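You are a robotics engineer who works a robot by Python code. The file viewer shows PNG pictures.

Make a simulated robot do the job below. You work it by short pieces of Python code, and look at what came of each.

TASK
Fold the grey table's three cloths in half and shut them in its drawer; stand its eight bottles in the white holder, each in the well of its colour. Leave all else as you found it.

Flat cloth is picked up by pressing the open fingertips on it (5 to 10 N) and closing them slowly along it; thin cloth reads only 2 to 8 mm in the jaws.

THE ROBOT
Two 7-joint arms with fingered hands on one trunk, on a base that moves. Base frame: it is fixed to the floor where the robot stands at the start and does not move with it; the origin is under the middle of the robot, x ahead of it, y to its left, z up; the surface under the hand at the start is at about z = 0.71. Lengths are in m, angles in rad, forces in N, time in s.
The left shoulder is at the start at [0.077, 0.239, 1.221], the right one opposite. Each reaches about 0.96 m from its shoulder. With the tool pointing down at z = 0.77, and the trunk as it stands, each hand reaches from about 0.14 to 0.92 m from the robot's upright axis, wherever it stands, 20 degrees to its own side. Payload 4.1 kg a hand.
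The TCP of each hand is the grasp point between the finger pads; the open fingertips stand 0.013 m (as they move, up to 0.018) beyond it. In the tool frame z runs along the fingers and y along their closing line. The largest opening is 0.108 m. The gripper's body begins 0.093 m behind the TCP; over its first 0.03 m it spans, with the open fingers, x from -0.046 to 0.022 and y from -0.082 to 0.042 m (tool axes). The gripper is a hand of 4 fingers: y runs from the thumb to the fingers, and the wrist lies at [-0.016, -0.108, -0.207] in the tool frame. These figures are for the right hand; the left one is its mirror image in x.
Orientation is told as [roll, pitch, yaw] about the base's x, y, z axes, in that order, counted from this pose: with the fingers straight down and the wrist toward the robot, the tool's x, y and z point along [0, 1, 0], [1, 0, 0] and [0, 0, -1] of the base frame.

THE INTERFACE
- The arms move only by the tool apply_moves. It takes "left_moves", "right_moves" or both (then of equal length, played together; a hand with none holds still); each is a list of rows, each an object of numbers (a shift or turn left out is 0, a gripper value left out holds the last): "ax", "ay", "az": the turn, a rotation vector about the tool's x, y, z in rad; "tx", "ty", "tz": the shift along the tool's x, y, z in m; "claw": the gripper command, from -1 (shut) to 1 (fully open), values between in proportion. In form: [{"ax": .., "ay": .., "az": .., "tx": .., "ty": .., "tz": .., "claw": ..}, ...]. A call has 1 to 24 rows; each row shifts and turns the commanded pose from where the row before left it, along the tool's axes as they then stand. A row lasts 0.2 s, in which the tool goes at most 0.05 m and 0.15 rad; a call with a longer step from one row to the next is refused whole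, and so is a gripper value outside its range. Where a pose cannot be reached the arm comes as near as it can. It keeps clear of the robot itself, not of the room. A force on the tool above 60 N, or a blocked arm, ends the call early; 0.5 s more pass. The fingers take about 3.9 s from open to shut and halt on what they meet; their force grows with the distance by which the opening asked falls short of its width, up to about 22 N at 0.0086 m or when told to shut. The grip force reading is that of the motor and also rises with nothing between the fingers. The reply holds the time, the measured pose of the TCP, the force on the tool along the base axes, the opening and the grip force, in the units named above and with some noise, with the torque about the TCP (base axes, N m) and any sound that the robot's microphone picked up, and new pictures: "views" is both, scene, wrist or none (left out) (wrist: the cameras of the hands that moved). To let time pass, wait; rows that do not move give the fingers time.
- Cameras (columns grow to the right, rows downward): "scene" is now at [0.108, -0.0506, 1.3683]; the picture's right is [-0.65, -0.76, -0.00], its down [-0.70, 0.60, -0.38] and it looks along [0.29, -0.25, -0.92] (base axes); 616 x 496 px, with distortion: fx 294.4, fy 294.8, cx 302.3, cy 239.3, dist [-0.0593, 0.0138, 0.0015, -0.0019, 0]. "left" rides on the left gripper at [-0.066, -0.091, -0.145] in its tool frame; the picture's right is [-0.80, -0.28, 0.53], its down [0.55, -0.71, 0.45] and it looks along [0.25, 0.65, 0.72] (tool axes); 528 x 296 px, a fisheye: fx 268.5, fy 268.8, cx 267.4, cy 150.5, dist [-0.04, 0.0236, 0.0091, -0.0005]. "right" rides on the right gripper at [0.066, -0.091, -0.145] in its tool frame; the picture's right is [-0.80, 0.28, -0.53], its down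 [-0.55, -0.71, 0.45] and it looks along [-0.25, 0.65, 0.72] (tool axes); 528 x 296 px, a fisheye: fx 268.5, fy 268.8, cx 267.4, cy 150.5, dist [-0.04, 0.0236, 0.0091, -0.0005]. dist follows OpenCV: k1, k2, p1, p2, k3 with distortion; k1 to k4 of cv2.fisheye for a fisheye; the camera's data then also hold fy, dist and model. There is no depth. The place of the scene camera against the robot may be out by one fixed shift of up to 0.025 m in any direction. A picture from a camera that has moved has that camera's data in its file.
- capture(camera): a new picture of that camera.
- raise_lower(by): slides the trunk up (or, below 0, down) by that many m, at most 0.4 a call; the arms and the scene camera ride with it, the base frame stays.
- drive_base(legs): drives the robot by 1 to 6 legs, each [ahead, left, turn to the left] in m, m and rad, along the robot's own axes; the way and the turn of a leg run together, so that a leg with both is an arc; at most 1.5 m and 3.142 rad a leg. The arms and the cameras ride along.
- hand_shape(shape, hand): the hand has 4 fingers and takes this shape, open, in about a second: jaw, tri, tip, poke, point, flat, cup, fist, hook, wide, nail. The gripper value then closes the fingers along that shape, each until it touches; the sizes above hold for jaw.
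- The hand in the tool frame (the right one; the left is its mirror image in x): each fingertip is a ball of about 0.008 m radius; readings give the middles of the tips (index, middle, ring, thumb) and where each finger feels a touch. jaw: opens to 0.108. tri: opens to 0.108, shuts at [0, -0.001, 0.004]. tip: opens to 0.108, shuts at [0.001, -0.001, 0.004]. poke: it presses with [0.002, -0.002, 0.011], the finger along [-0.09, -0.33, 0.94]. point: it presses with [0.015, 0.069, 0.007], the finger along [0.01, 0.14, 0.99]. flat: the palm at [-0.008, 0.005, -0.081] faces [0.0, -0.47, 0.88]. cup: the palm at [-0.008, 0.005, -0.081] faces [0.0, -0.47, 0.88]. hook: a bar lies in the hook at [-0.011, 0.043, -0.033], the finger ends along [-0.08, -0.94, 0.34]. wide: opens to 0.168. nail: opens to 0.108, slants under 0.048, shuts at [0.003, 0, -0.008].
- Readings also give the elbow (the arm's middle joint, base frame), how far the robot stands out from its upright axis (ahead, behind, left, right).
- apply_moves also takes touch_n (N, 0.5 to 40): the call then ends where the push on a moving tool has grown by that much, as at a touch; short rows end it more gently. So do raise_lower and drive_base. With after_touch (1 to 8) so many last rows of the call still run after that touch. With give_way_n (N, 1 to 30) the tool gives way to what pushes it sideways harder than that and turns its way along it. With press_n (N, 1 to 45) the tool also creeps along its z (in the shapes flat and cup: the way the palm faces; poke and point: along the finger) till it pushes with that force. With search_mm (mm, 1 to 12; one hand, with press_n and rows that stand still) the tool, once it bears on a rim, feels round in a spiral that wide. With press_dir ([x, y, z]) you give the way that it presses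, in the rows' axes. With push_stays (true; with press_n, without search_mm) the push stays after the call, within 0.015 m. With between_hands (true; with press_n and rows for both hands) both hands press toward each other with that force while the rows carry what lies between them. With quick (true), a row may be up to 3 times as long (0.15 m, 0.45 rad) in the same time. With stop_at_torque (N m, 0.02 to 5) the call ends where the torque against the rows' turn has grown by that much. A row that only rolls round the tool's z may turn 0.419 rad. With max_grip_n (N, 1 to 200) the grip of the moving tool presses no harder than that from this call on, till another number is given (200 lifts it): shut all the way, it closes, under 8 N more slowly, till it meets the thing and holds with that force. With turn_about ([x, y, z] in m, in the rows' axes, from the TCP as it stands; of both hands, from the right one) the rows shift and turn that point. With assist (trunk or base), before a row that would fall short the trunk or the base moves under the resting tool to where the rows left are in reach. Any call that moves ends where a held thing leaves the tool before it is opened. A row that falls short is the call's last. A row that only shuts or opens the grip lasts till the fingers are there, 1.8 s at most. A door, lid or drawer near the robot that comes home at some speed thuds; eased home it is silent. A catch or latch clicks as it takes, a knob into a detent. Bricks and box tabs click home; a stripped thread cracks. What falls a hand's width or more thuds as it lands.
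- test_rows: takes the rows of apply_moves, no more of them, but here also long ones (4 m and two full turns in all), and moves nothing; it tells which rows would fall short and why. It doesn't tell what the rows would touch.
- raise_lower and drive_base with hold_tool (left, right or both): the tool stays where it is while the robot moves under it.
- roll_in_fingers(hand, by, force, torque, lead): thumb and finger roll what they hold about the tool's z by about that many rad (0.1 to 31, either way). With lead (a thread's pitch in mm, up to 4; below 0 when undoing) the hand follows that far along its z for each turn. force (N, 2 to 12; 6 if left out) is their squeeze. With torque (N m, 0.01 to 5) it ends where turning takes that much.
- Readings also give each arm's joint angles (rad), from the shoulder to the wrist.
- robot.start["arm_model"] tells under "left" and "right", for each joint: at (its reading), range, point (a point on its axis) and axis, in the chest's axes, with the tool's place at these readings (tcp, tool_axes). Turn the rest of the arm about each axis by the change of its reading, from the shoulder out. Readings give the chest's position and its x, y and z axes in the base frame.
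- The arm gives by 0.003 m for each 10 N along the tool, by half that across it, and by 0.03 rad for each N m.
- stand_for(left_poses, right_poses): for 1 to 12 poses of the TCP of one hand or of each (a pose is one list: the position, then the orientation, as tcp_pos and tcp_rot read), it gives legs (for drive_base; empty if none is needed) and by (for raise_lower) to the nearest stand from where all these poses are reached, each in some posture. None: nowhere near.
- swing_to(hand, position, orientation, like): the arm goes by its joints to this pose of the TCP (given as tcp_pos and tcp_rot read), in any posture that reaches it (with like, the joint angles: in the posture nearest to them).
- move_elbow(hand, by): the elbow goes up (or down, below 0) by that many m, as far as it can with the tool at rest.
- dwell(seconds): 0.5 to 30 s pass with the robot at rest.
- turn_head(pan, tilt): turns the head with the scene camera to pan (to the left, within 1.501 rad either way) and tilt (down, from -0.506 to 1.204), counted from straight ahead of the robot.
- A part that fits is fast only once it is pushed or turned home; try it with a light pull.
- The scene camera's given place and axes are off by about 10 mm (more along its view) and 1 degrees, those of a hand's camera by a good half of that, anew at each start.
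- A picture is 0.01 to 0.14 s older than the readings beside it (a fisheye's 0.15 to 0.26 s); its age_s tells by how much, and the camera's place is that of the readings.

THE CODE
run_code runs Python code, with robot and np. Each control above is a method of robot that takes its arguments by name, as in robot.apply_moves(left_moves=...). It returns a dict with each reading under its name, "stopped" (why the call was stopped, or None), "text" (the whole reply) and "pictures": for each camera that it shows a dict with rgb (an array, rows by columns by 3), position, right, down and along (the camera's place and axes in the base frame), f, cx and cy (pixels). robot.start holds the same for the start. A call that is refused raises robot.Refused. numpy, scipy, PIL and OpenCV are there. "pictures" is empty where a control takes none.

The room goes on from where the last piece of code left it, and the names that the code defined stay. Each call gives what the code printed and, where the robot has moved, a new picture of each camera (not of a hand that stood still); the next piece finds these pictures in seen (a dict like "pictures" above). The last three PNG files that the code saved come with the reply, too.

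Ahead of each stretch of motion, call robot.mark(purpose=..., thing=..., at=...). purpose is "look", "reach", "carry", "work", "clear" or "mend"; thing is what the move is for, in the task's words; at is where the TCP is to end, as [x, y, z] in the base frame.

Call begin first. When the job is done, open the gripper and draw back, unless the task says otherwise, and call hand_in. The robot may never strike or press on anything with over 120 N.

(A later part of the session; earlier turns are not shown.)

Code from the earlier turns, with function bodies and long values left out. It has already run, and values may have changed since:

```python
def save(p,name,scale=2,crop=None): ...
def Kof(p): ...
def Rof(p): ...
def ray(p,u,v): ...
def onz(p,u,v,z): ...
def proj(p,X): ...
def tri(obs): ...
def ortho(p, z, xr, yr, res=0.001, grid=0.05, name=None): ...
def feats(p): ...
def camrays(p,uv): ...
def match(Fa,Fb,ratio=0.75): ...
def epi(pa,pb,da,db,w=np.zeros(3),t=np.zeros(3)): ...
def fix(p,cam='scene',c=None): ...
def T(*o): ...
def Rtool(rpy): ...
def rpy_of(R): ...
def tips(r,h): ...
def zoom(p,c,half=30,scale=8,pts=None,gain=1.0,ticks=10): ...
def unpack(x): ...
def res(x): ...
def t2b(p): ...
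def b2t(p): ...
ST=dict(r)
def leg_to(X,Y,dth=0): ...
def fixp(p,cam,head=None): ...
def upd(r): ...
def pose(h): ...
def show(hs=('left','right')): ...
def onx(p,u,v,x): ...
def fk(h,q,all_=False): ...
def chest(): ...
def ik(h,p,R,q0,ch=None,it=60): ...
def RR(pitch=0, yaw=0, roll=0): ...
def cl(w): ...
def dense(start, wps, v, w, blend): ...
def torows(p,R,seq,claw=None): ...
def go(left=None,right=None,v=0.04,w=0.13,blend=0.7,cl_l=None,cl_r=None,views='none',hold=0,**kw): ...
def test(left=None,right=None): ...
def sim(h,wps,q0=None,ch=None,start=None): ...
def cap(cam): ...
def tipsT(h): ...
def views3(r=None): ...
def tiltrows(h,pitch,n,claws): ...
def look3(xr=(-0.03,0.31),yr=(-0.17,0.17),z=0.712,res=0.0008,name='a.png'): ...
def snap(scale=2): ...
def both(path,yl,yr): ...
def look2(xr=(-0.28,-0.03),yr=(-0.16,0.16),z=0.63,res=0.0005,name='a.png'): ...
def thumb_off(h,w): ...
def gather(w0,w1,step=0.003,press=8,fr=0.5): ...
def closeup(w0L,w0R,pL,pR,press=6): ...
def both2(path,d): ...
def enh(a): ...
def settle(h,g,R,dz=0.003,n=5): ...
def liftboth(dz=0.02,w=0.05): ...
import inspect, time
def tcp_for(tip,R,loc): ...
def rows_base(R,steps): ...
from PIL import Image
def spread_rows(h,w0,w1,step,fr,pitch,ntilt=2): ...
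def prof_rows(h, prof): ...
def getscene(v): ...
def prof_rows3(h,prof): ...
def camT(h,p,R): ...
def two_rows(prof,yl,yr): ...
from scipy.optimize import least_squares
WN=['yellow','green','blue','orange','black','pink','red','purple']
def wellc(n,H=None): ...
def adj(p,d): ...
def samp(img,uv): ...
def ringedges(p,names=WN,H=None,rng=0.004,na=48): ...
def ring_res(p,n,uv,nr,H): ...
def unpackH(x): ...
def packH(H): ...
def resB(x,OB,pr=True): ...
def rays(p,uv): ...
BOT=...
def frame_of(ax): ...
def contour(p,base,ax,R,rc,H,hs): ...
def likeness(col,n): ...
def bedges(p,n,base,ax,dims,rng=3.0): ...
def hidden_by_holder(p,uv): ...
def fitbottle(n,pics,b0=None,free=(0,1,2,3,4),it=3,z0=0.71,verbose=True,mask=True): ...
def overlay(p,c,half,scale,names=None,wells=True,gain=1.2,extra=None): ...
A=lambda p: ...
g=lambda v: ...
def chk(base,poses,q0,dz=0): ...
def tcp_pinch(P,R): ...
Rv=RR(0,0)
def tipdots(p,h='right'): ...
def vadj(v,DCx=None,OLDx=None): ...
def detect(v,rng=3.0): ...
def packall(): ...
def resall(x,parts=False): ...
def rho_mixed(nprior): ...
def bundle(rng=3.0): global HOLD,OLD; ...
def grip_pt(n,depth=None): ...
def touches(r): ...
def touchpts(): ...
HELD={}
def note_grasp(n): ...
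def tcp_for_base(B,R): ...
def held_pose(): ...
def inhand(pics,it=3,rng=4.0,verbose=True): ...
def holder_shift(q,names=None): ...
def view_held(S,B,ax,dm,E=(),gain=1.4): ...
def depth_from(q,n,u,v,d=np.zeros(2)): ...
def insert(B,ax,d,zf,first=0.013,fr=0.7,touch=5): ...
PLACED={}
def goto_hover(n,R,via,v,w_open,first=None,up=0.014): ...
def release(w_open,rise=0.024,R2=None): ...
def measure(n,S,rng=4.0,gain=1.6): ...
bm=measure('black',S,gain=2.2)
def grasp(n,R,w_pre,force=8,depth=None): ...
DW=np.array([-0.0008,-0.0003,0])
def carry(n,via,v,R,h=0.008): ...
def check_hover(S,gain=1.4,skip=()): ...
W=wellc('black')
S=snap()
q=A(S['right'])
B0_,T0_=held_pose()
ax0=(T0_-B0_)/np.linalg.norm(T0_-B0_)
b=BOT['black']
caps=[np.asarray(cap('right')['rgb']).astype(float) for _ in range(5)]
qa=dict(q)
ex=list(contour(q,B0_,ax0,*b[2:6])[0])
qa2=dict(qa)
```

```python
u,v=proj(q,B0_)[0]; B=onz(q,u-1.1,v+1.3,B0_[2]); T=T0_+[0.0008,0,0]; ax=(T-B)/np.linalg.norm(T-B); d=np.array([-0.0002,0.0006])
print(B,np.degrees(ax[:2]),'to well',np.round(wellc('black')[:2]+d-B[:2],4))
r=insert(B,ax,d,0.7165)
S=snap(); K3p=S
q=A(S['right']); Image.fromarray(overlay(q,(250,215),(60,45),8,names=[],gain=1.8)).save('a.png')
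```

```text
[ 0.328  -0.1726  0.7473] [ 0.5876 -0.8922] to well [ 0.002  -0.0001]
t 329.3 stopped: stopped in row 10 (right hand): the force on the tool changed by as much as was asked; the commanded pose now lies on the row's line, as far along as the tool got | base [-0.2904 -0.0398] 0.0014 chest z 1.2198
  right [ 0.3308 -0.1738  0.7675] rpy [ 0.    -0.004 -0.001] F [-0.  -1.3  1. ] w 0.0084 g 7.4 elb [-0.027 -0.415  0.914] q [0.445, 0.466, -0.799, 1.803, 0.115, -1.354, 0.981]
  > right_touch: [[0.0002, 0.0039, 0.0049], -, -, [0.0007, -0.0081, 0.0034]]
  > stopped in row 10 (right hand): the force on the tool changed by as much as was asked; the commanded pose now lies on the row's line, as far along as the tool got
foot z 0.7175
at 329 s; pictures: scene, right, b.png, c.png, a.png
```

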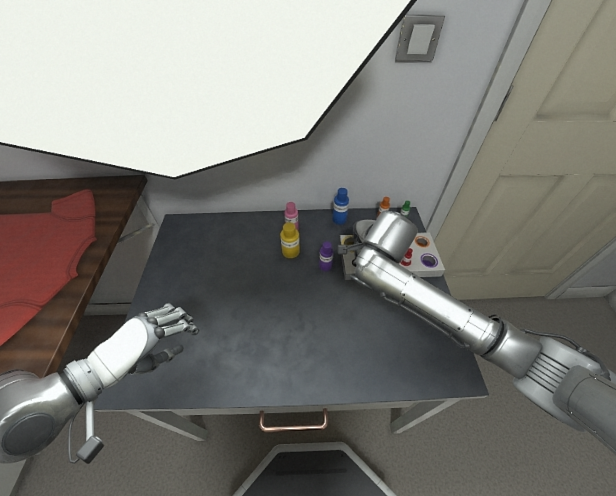

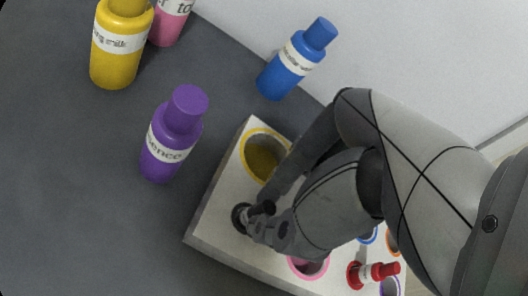

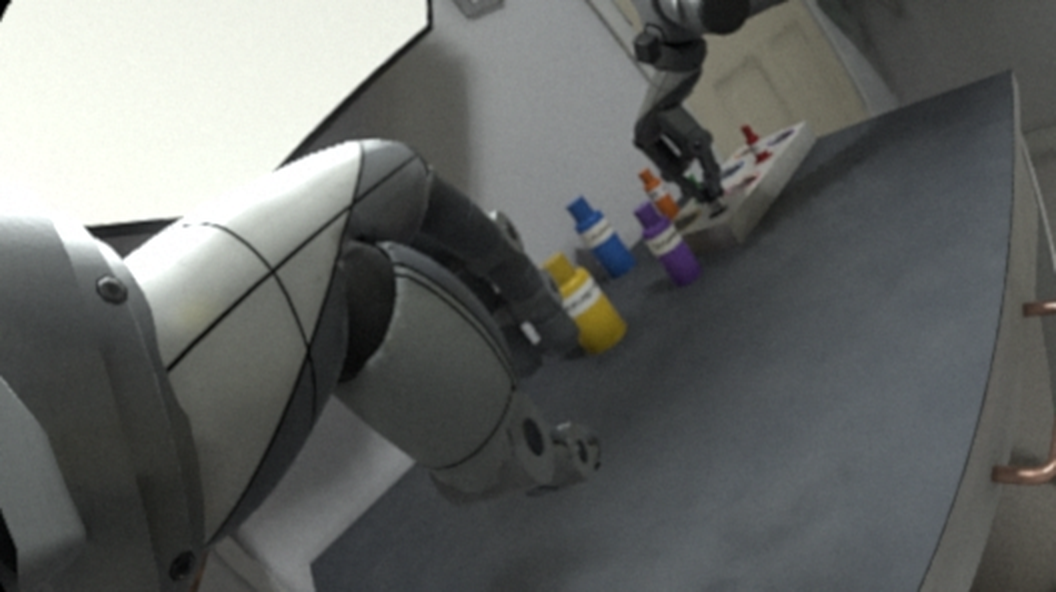

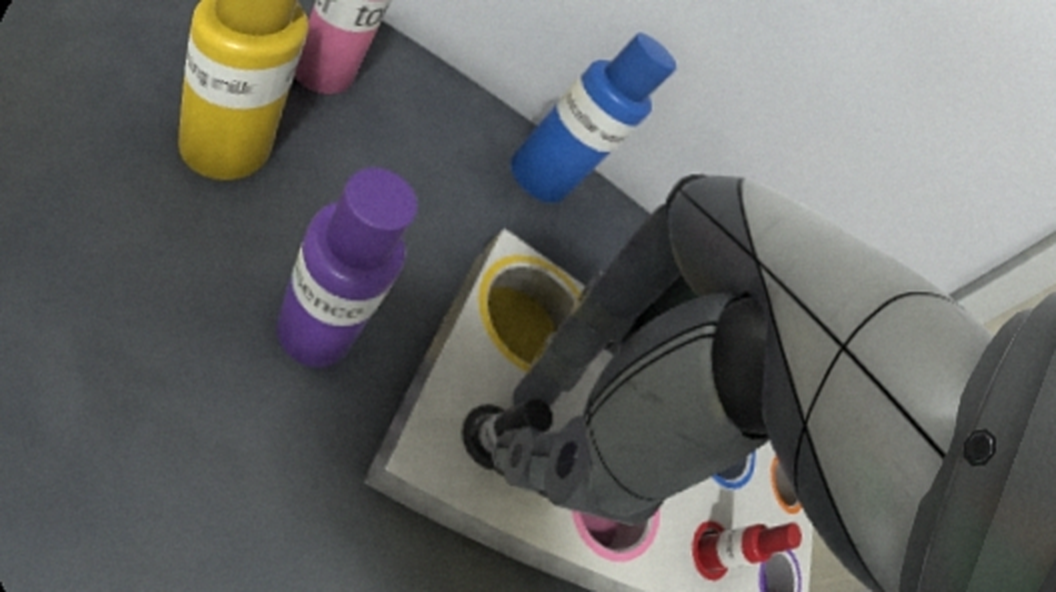

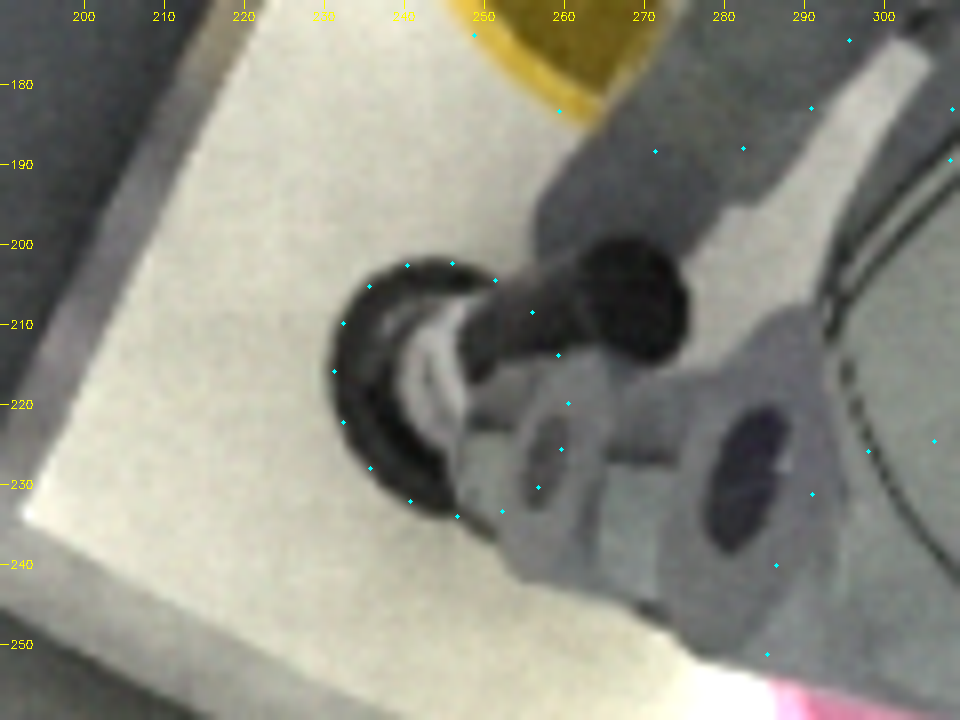

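```python
release(0.024,0.022)
goto_hover('green',Rv,[(np.array([0.355,-0.195,0.82]),Rv),(np.array([0.497,-0.338,0.826]),Rv)],[0.025,0.04,0.012],0.031)
S=snap(); N1p=S; bm=measure('green',S,gain=1.8)
```

```text
t 334.7 stopped: None | base [-0.2904 -0.0398] 0.0014 chest z 1.2206
  right [ 0.5101 -0.3467  0.8041] rpy [0.    0.    0.001] F [-0.9 -0.5  0.8] w 0.03 g 0.1 elb [ 0.066 -0.438  1.008] q [0.747, 0.586, -0.635, 1.208, 0.553, -1.014, 0.567]
green measured [ 0.5093 -0.3468  0.0112  0.007   0.0756  0.0598] change mm [-0.6 -0.3  0.1  0.   0. ] pts 7
at 335 s; pictures: scene, right, b.png, c.png, a.png
```

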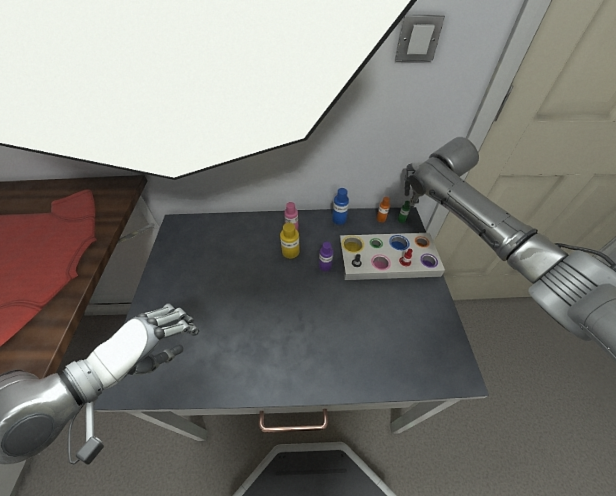

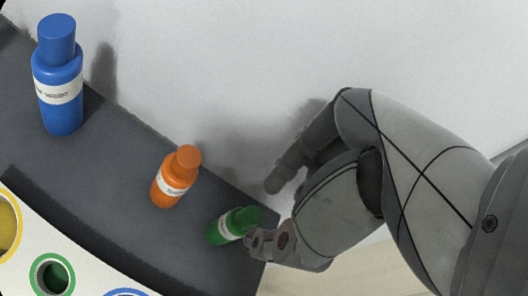

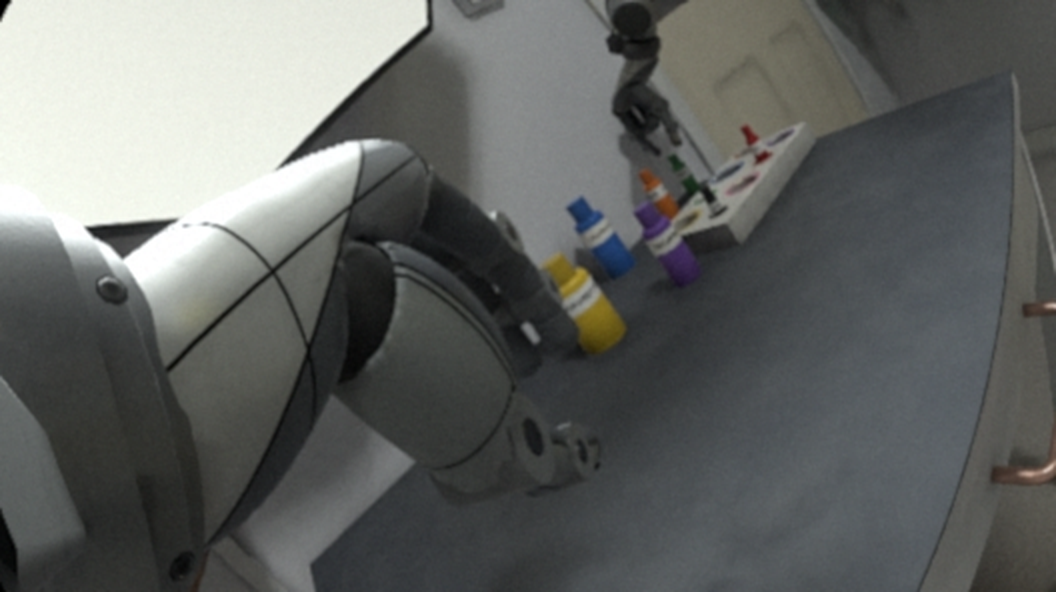

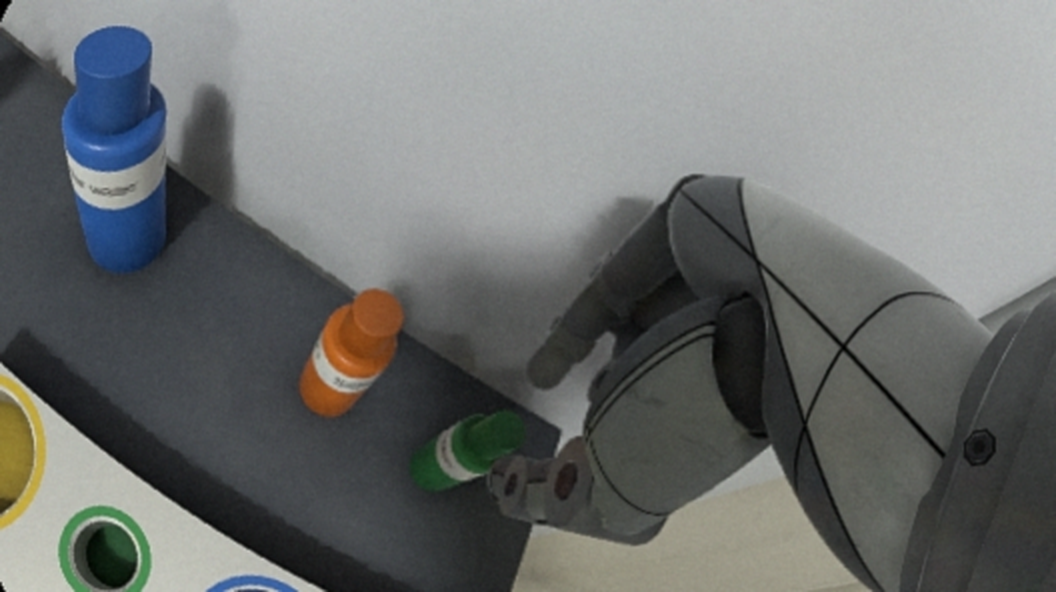

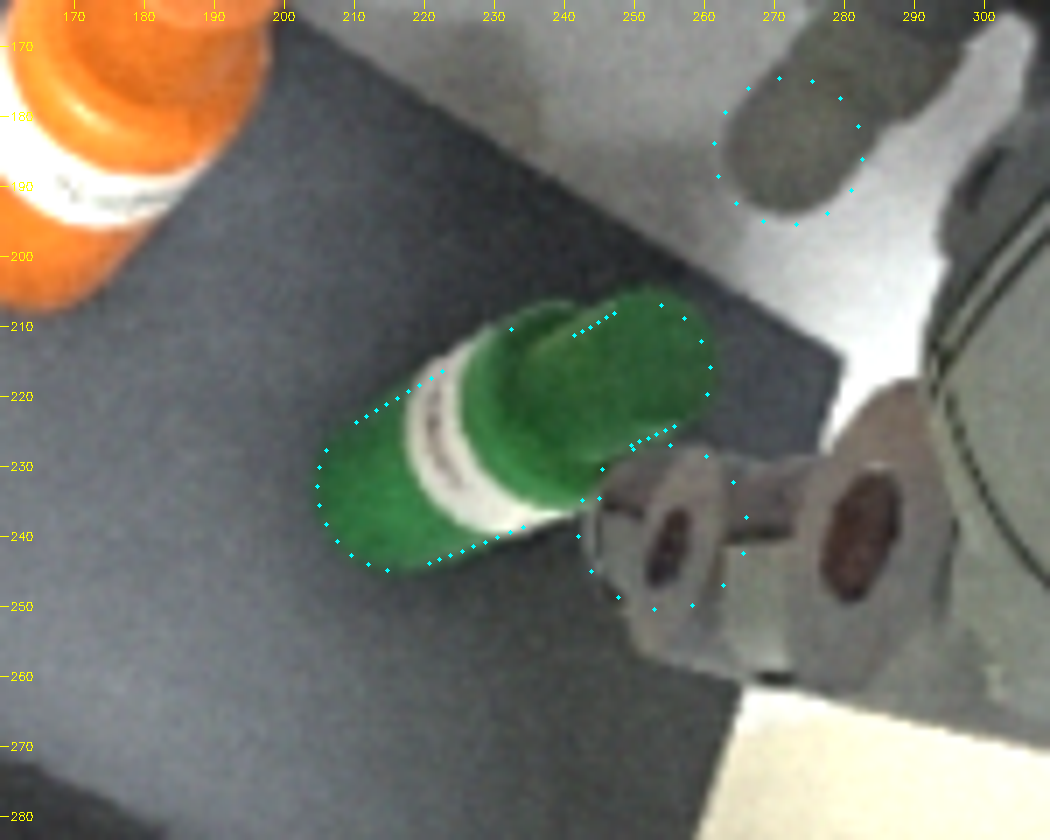

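```python
exec(inspect.getsource(bedges).replace('hi<20 or','hi<(11 if n in("green","purple") else 18) or'))
grasp('green',Rv,0.027,8)
b=BOT['green']; W=wellc('green')
carry('green',[((b[0],b[1],0.742),Rv),((b[0]-0.012,b[1]+0.010,0.764),Rv),((W[0]+0.010,W[1]-0.009,0.763),Rv)],[0.018,0.022,0.03,0.012],Rv)
S=snap(); N2p=S; B,ax,d=check_hover(S,skip=('black','red'))
```

```text
err [-0.0001 -0.0003  0.    ] F [ 0.7 -0.1  1.3]
t 337.4 stopped: None | base [-0.2904 -0.0398] 0.0014 chest z 1.2206
  right [ 0.5096 -0.3469  0.7825] rpy [-0.002  0.     0.001] F [0.5 0.6 1.4] w 0.0151 g 7.3 elb [ 0.064 -0.431  1.001] q [0.735, 0.565, -0.644, 1.161, 0.538, -0.967, 0.56]
  > right_touch: [[0.0019, 0.0081, 0.0037], -, -, [0.0008, -0.0082, 0.0023]]
grip point [ 0.5099 -0.3465  0.7795] offset from axis [ 0. -0.]
t 340.3 stopped: None | base [-0.2904 -0.0398] 0.0014 chest z 1.2203
  right [ 0.3947 -0.2393  0.8199] rpy [-0.002  0.    -0.001] F [ 0.8 -2.   0.2] w 0.0152 g 7.8 elb [ 0.009 -0.443  0.955] q [0.555, 0.56, -0.675, 1.737, 0.312, -1.333, 0.852]
  > right_touch: [[0.0023, 0.0067, 0.004], -, -, [0.0008, -0.0081, 0.0029]]
in hand: base [ 0.3928 -0.2385  0.7474] shift [-2.2  0.3  0.9  1.5  0.8] tilt deg [2.6 1. ] pts [23] med 0.37
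holder shift right [-0.2  0.9] {'yellow': 27, 'blue': 11, 'orange': 27, 'pink': 13}
to well [0.003  0.0007]
at 340 s; pictures: scene, right, b.png, c.png, a.png
```

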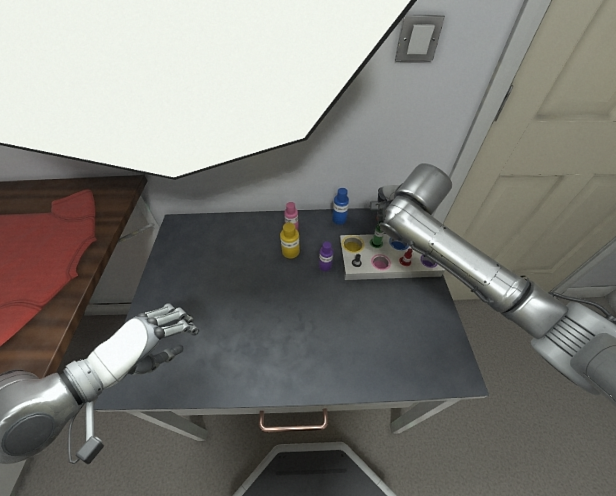

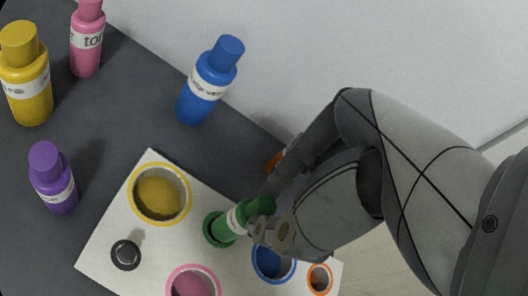

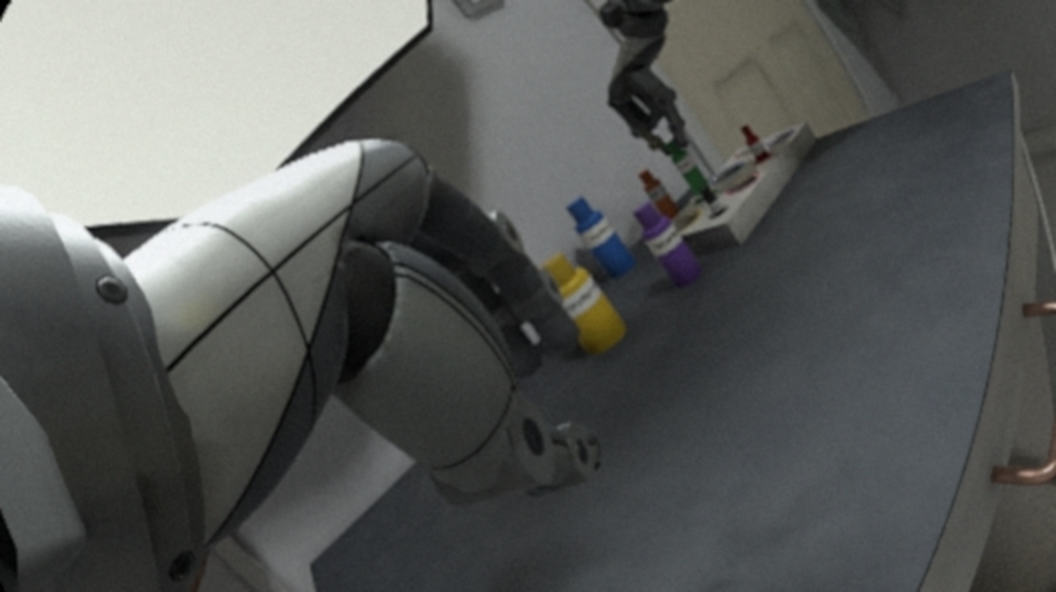

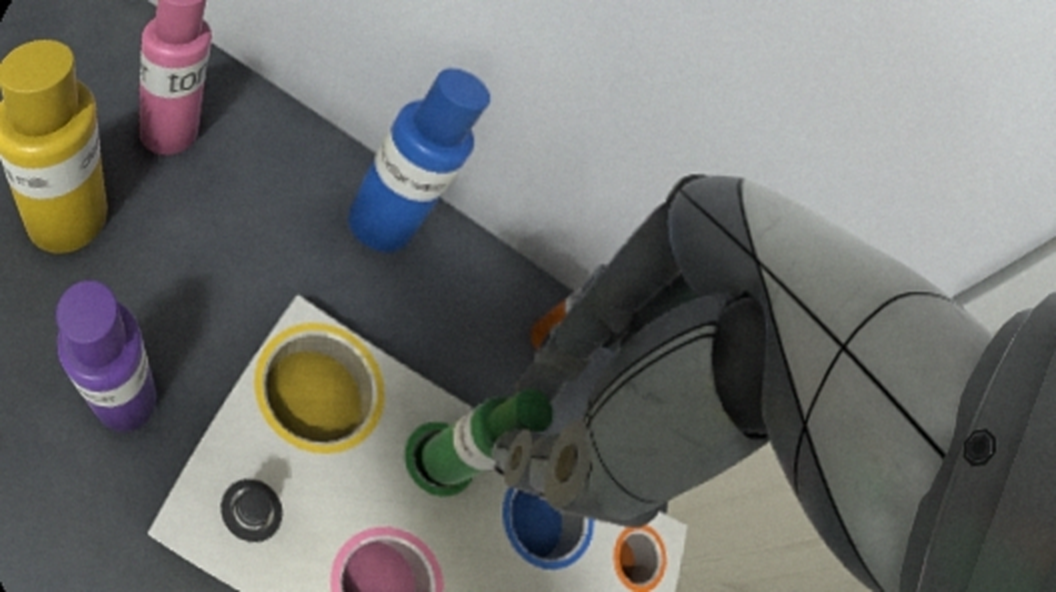

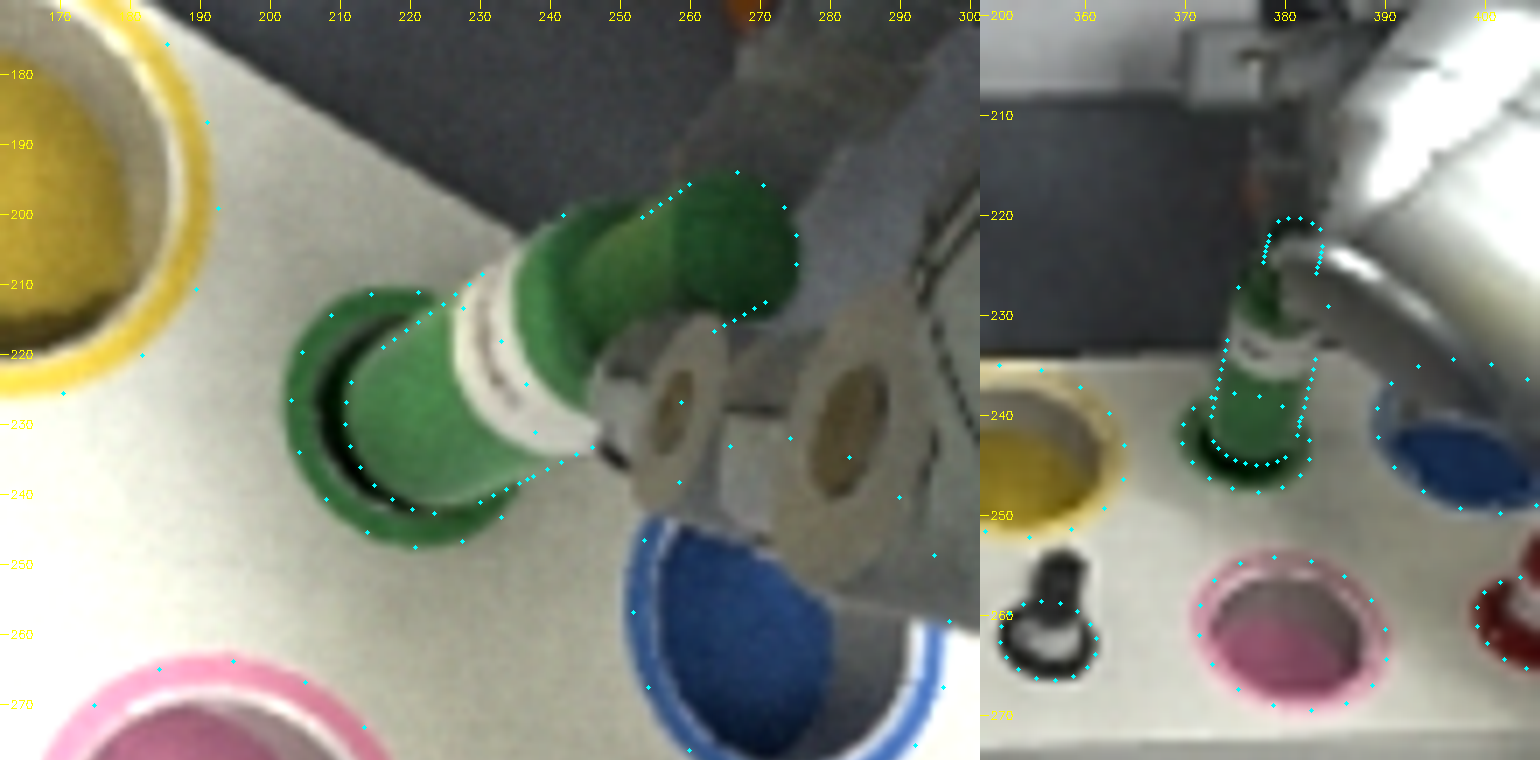

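```python
r=insert(B+[0.0004,0.0004,0],ax,d,0.7165,fr=0.6)
S=snap(); N3p=S
q=A(S['right']); Image.fromarray(overlay(q,(245,215),(60,45),8,names=[],gain=1.6)).save('a.png')
```

```text
t 343.0 stopped: stopped in row 10 (right hand): the force on the tool changed by as much as was asked; the commanded pose now lies on the row's line, as far along as the tool got | base [-0.2904 -0.0398] 0.0024 chest z 1.2193
  right [ 0.396  -0.2401  0.7906] rpy [ 0.    -0.002  0.001] F [-0.1 -0.9  1.6] w 0.0136 g 8.0 elb [ 0.003 -0.441  0.948] q [0.538, 0.552, -0.705, 1.679, 0.288, -1.26, 0.862]
  > right_touch: [[0.0008, 0.008, 0.0046], -, -, [0.0014, -0.0074, 0.0032]]
  > stopped in row 10 (right hand): the force on the tool changed by as much as was asked; the commanded pose now lies on the row's line, as far along as the tool got
foot z 0.7181
at 343 s; pictures: scene, right, b.png, c.png, a.png
```

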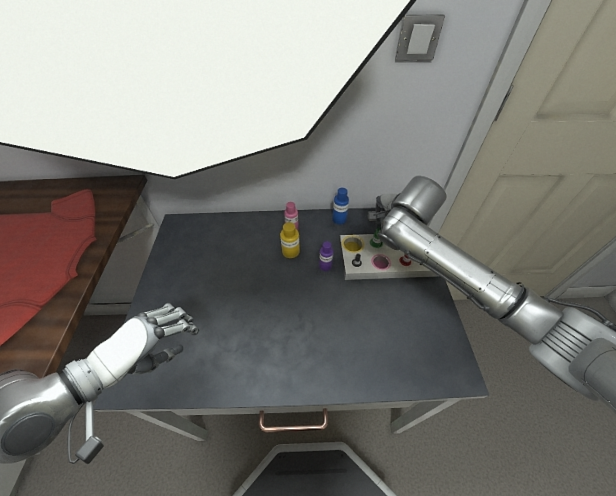

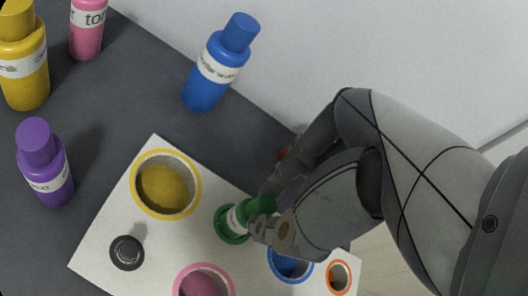

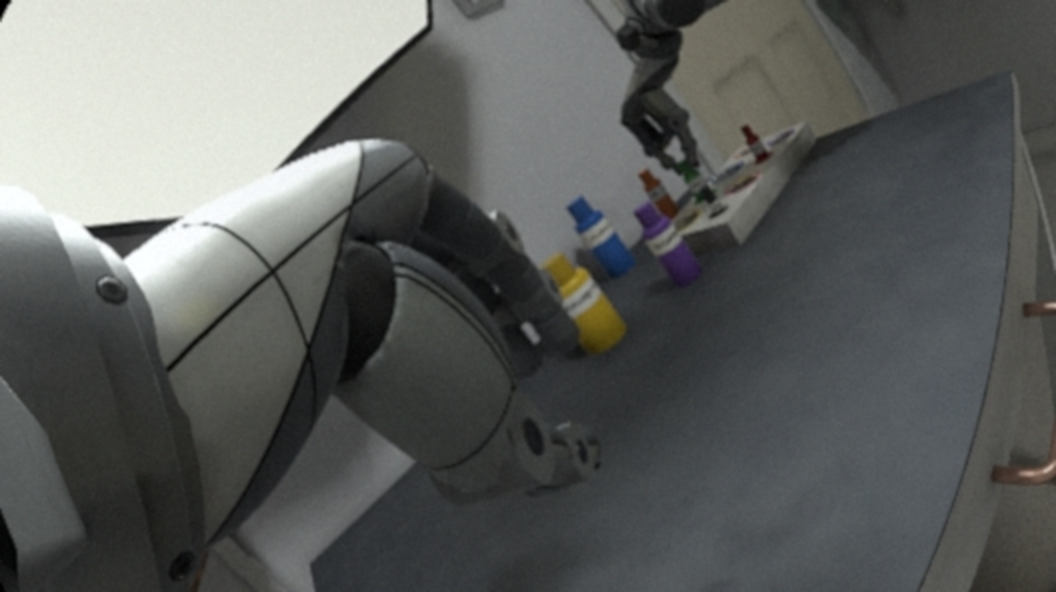

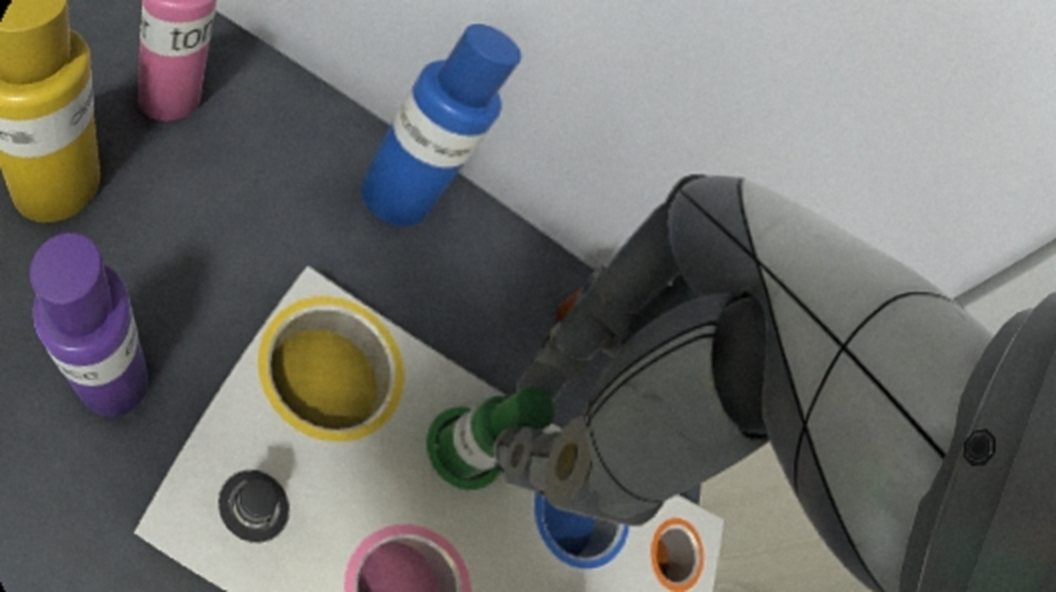

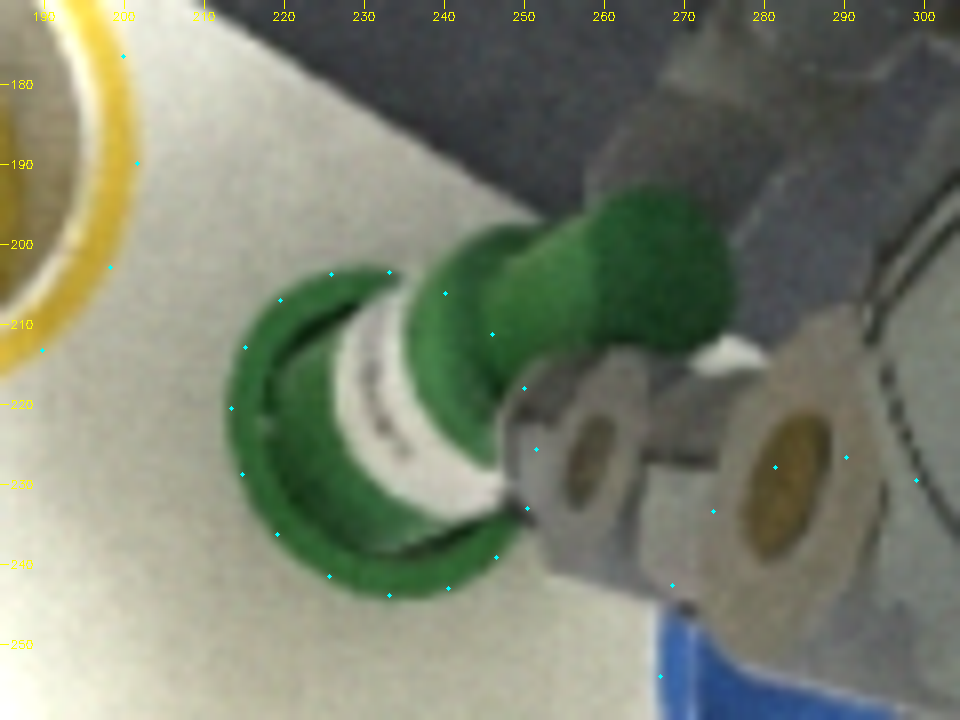

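```python
Rv=RR(1.5,0); DW=np.array([0.0,0.0003,0])
release(0.027,0.022)
goto_hover('orange',Rv,[(np.array([0.42,-0.249,0.829]),Rv),(np.array([0.508,-0.279,0.829]),Rv)],[0.02,0.035,0.012],0.034)
S=snap(); O1p=S; bm=measure('orange',S,gain=1.4)
```

```text
t 347.6 stopped: None | base [-0.2904 -0.0398] 0.0024 chest z 1.2194
  right [ 0.518  -0.2833  0.8109] rpy [-0.004 -0.023 -0.003] F [-0.5 -1.1 -0.3] w 0.0311 g 0.1 elb [ 0.078 -0.406  1.002] q [0.778, 0.503, -0.67, 1.216, 0.452, -1.052, 0.668]
orange measured [ 0.5184 -0.2825  0.0144  0.0097  0.0836  0.066 ] change mm [ 0.8  0.3  0.9  1.5 -0.1] pts 36
at 348 s; pictures: scene, right, b.png, c.png, a.png
```

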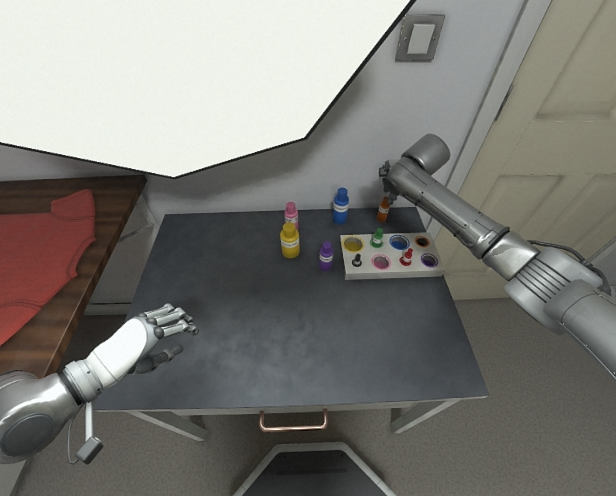

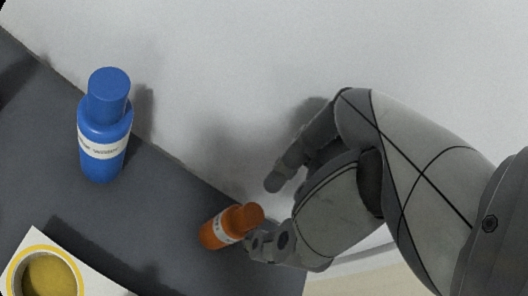

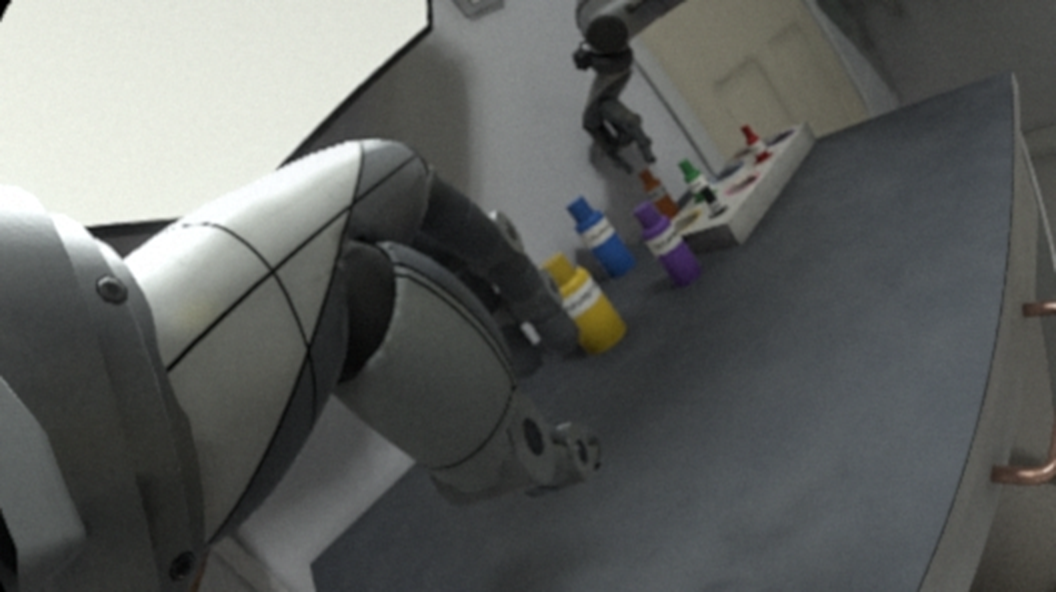

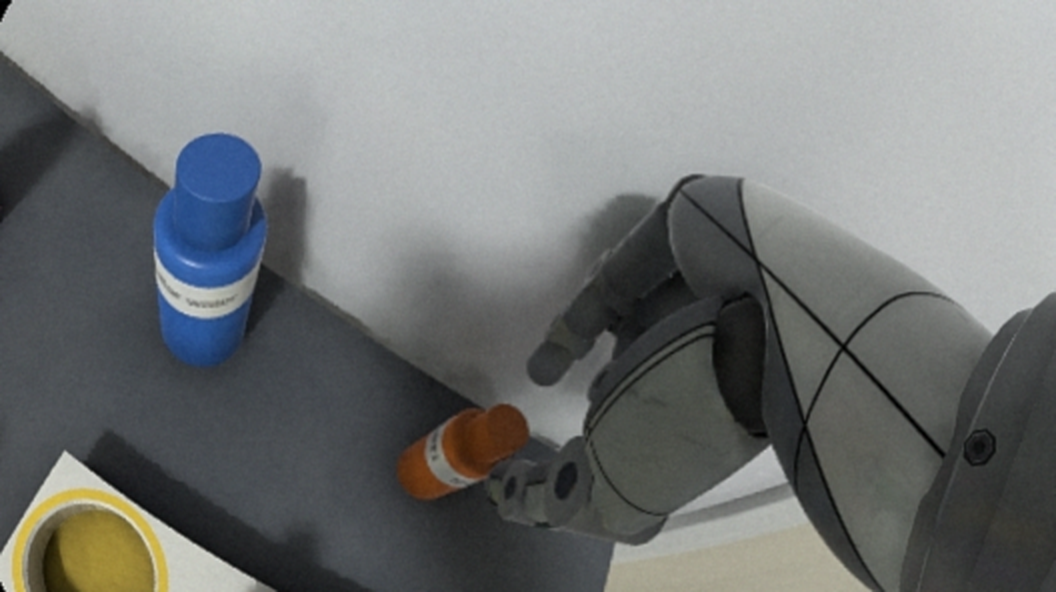

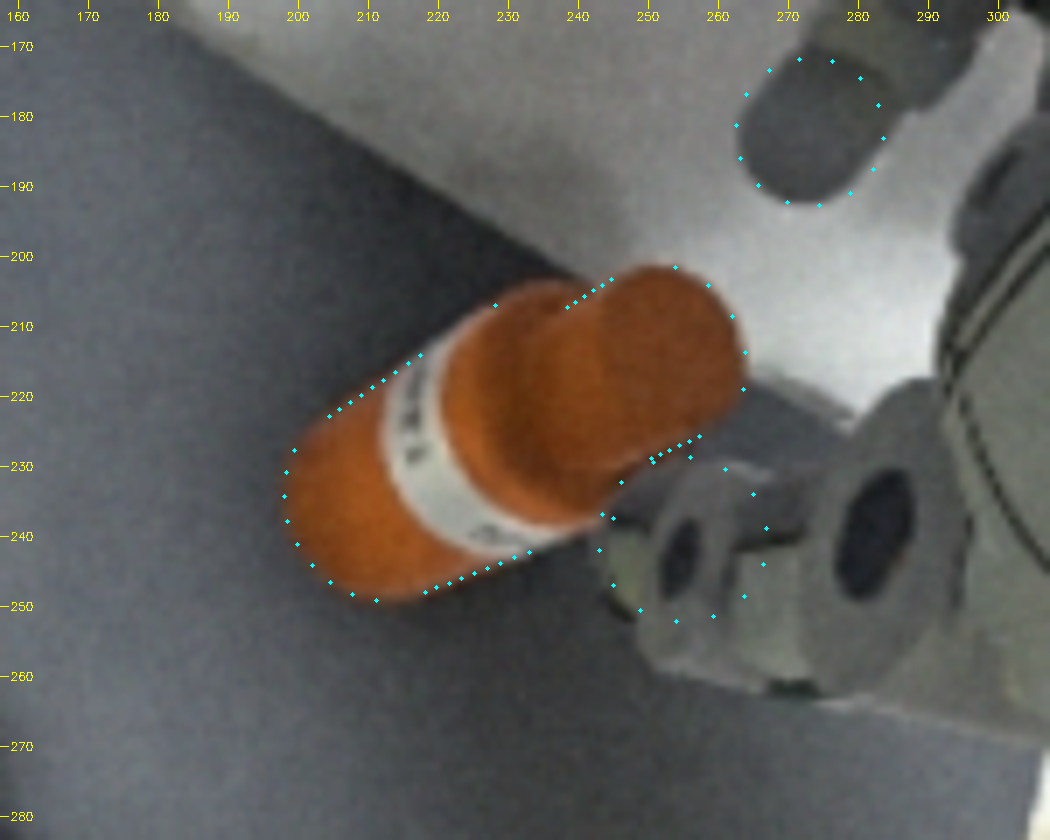

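```python
BOT['orange']=bm
grasp('orange',Rv,0.031,9)
b=BOT['orange']; W=wellc('orange')
carry('orange',[((b[0],b[1],0.742),Rv),((b[0]-0.012,b[1]-0.009,0.763),Rv),((W[0]+0.010,W[1]+0.007,0.762),Rv)],[0.018,0.022,0.03,0.012],Rv)
S=snap(); O2p=S; B,ax,d=check_hover(S,skip=('black','red','green'))
```

```text
err [0.0001 0.0004 0.0007] F [ 0.7 -0.5  0.6]
t 350.3 stopped: None | base [-0.2904 -0.0398] 0.0014 chest z 1.2194
  right [ 0.5181 -0.2827  0.7899] rpy [ 0.003 -0.028 -0.003] F [ 0.3 -0.9  0.8] w 0.0139 g 9.4 elb [ 0.075 -0.4    0.994] q [0.764, 0.483, -0.675, 1.171, 0.435, -0.997, 0.668]
  > right_touch: [[0.001, 0.0103, 0.0041], -, -, [0.0002, -0.0092, 0.0033]]
Traceback (most recent call last):
  File "code149", line 2, in <module>
    grasp('orange',Rv,0.031,9)
    ~~~~~^^^^^^^^^^^^^^^^^^^^^
  File "code142", line 9, in grasp
    if abs(ST['right_gripper_width']-2*BOT[n][3])>0.004 or not t or t[0] is None or t[3] is None: raise RuntimeError('grip is not as expected')
                                                                                                  ^^^^^^^^^^^^^^^^^^^^^^^^^^^^^^^^^^^^^^^^^^^^^
RuntimeError: grip is not as expected
at 350 s; pictures: scene, right
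```

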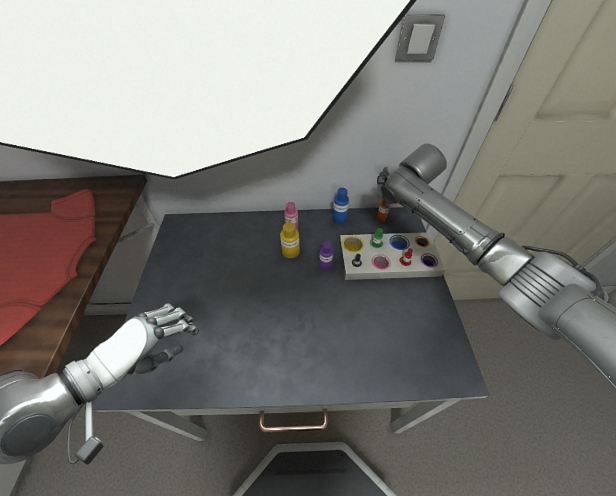

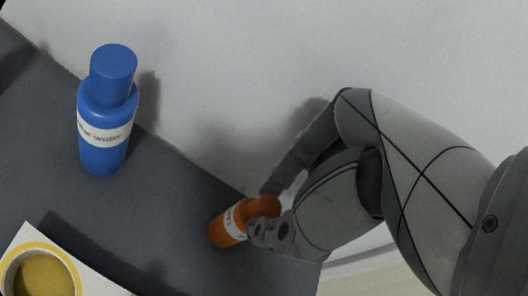

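```python
exec(inspect.getsource(grasp).replace("abs(ST['right_gripper_width']-2*BOT[n][3])>0.004 or not t or t[0] is None or t[3] is None","not t or t[0] is None or t[3] is None or abs(np.linalg.norm(np.subtract(t[0],t[3]))-2*BOT[n][3])>0.004"))
def note_grasp(n):
    p,R=pose('right'); b=BOT[n]; t=ST['right_touch']; mid=(np.array(t[0])+np.array(t[3]))/2
    top=p+R@mid; base=np.array([b[0],b[1],0.71])
    HELD.update(n=n,base_t=R.T@(base-p),grip_t=mid,gh=top[2]-0.71,R=R.copy())
    print('grip point',np.round(top,4),'offset from axis',np.round(top[:2]-base[:2],4))
note_grasp('orange')
b=BOT['orange']; W=wellc('orange')
carry('orange',[((b[0],b[1],0.742),Rv),((b[0]-0.012,b[1]-0.009,0.763),Rv),((W[0]+0.010,W[1]+0.007,0.762),Rv)],[0.018,0.022,0.03,0.012],Rv)
S=snap(); O2p=S; B,ax,d=check_hover(S,skip=('black','red','green'))
```

```text
grip point [ 0.5188 -0.282   0.7862] offset from axis [0.0003 0.0004]
t 352.8 stopped: None | base [-0.2904 -0.0398] 0.0014 chest z 1.2194
  right [ 0.3955 -0.3703  0.8271] rpy [ 0.002 -0.021  0.006] F [ 1.  -0.7  0.7] w 0.0139 g 8.7 elb [-0.031 -0.518  0.982] q [0.463, 0.771, -0.545, 1.74, 0.489, -1.171, 0.702]
  > right_touch: [[0.0016, 0.0102, 0.0042], -, -, [-0.0008, -0.009, 0.0026]]
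in hand: base [ 0.3945 -0.37    0.7472] shift [-0.8  0.2 -0.2 -0.7  0.5] tilt deg [ 1.1 -0.2] pts [23] med 0.35
holder shift right [-1.8 -1.6] {'yellow': 31, 'blue': 45, 'pink': 33, 'purple': 24}
to well [ 0.     -0.0015]
at 353 s; pictures: scene, right, b.png, c.png, a.png
```

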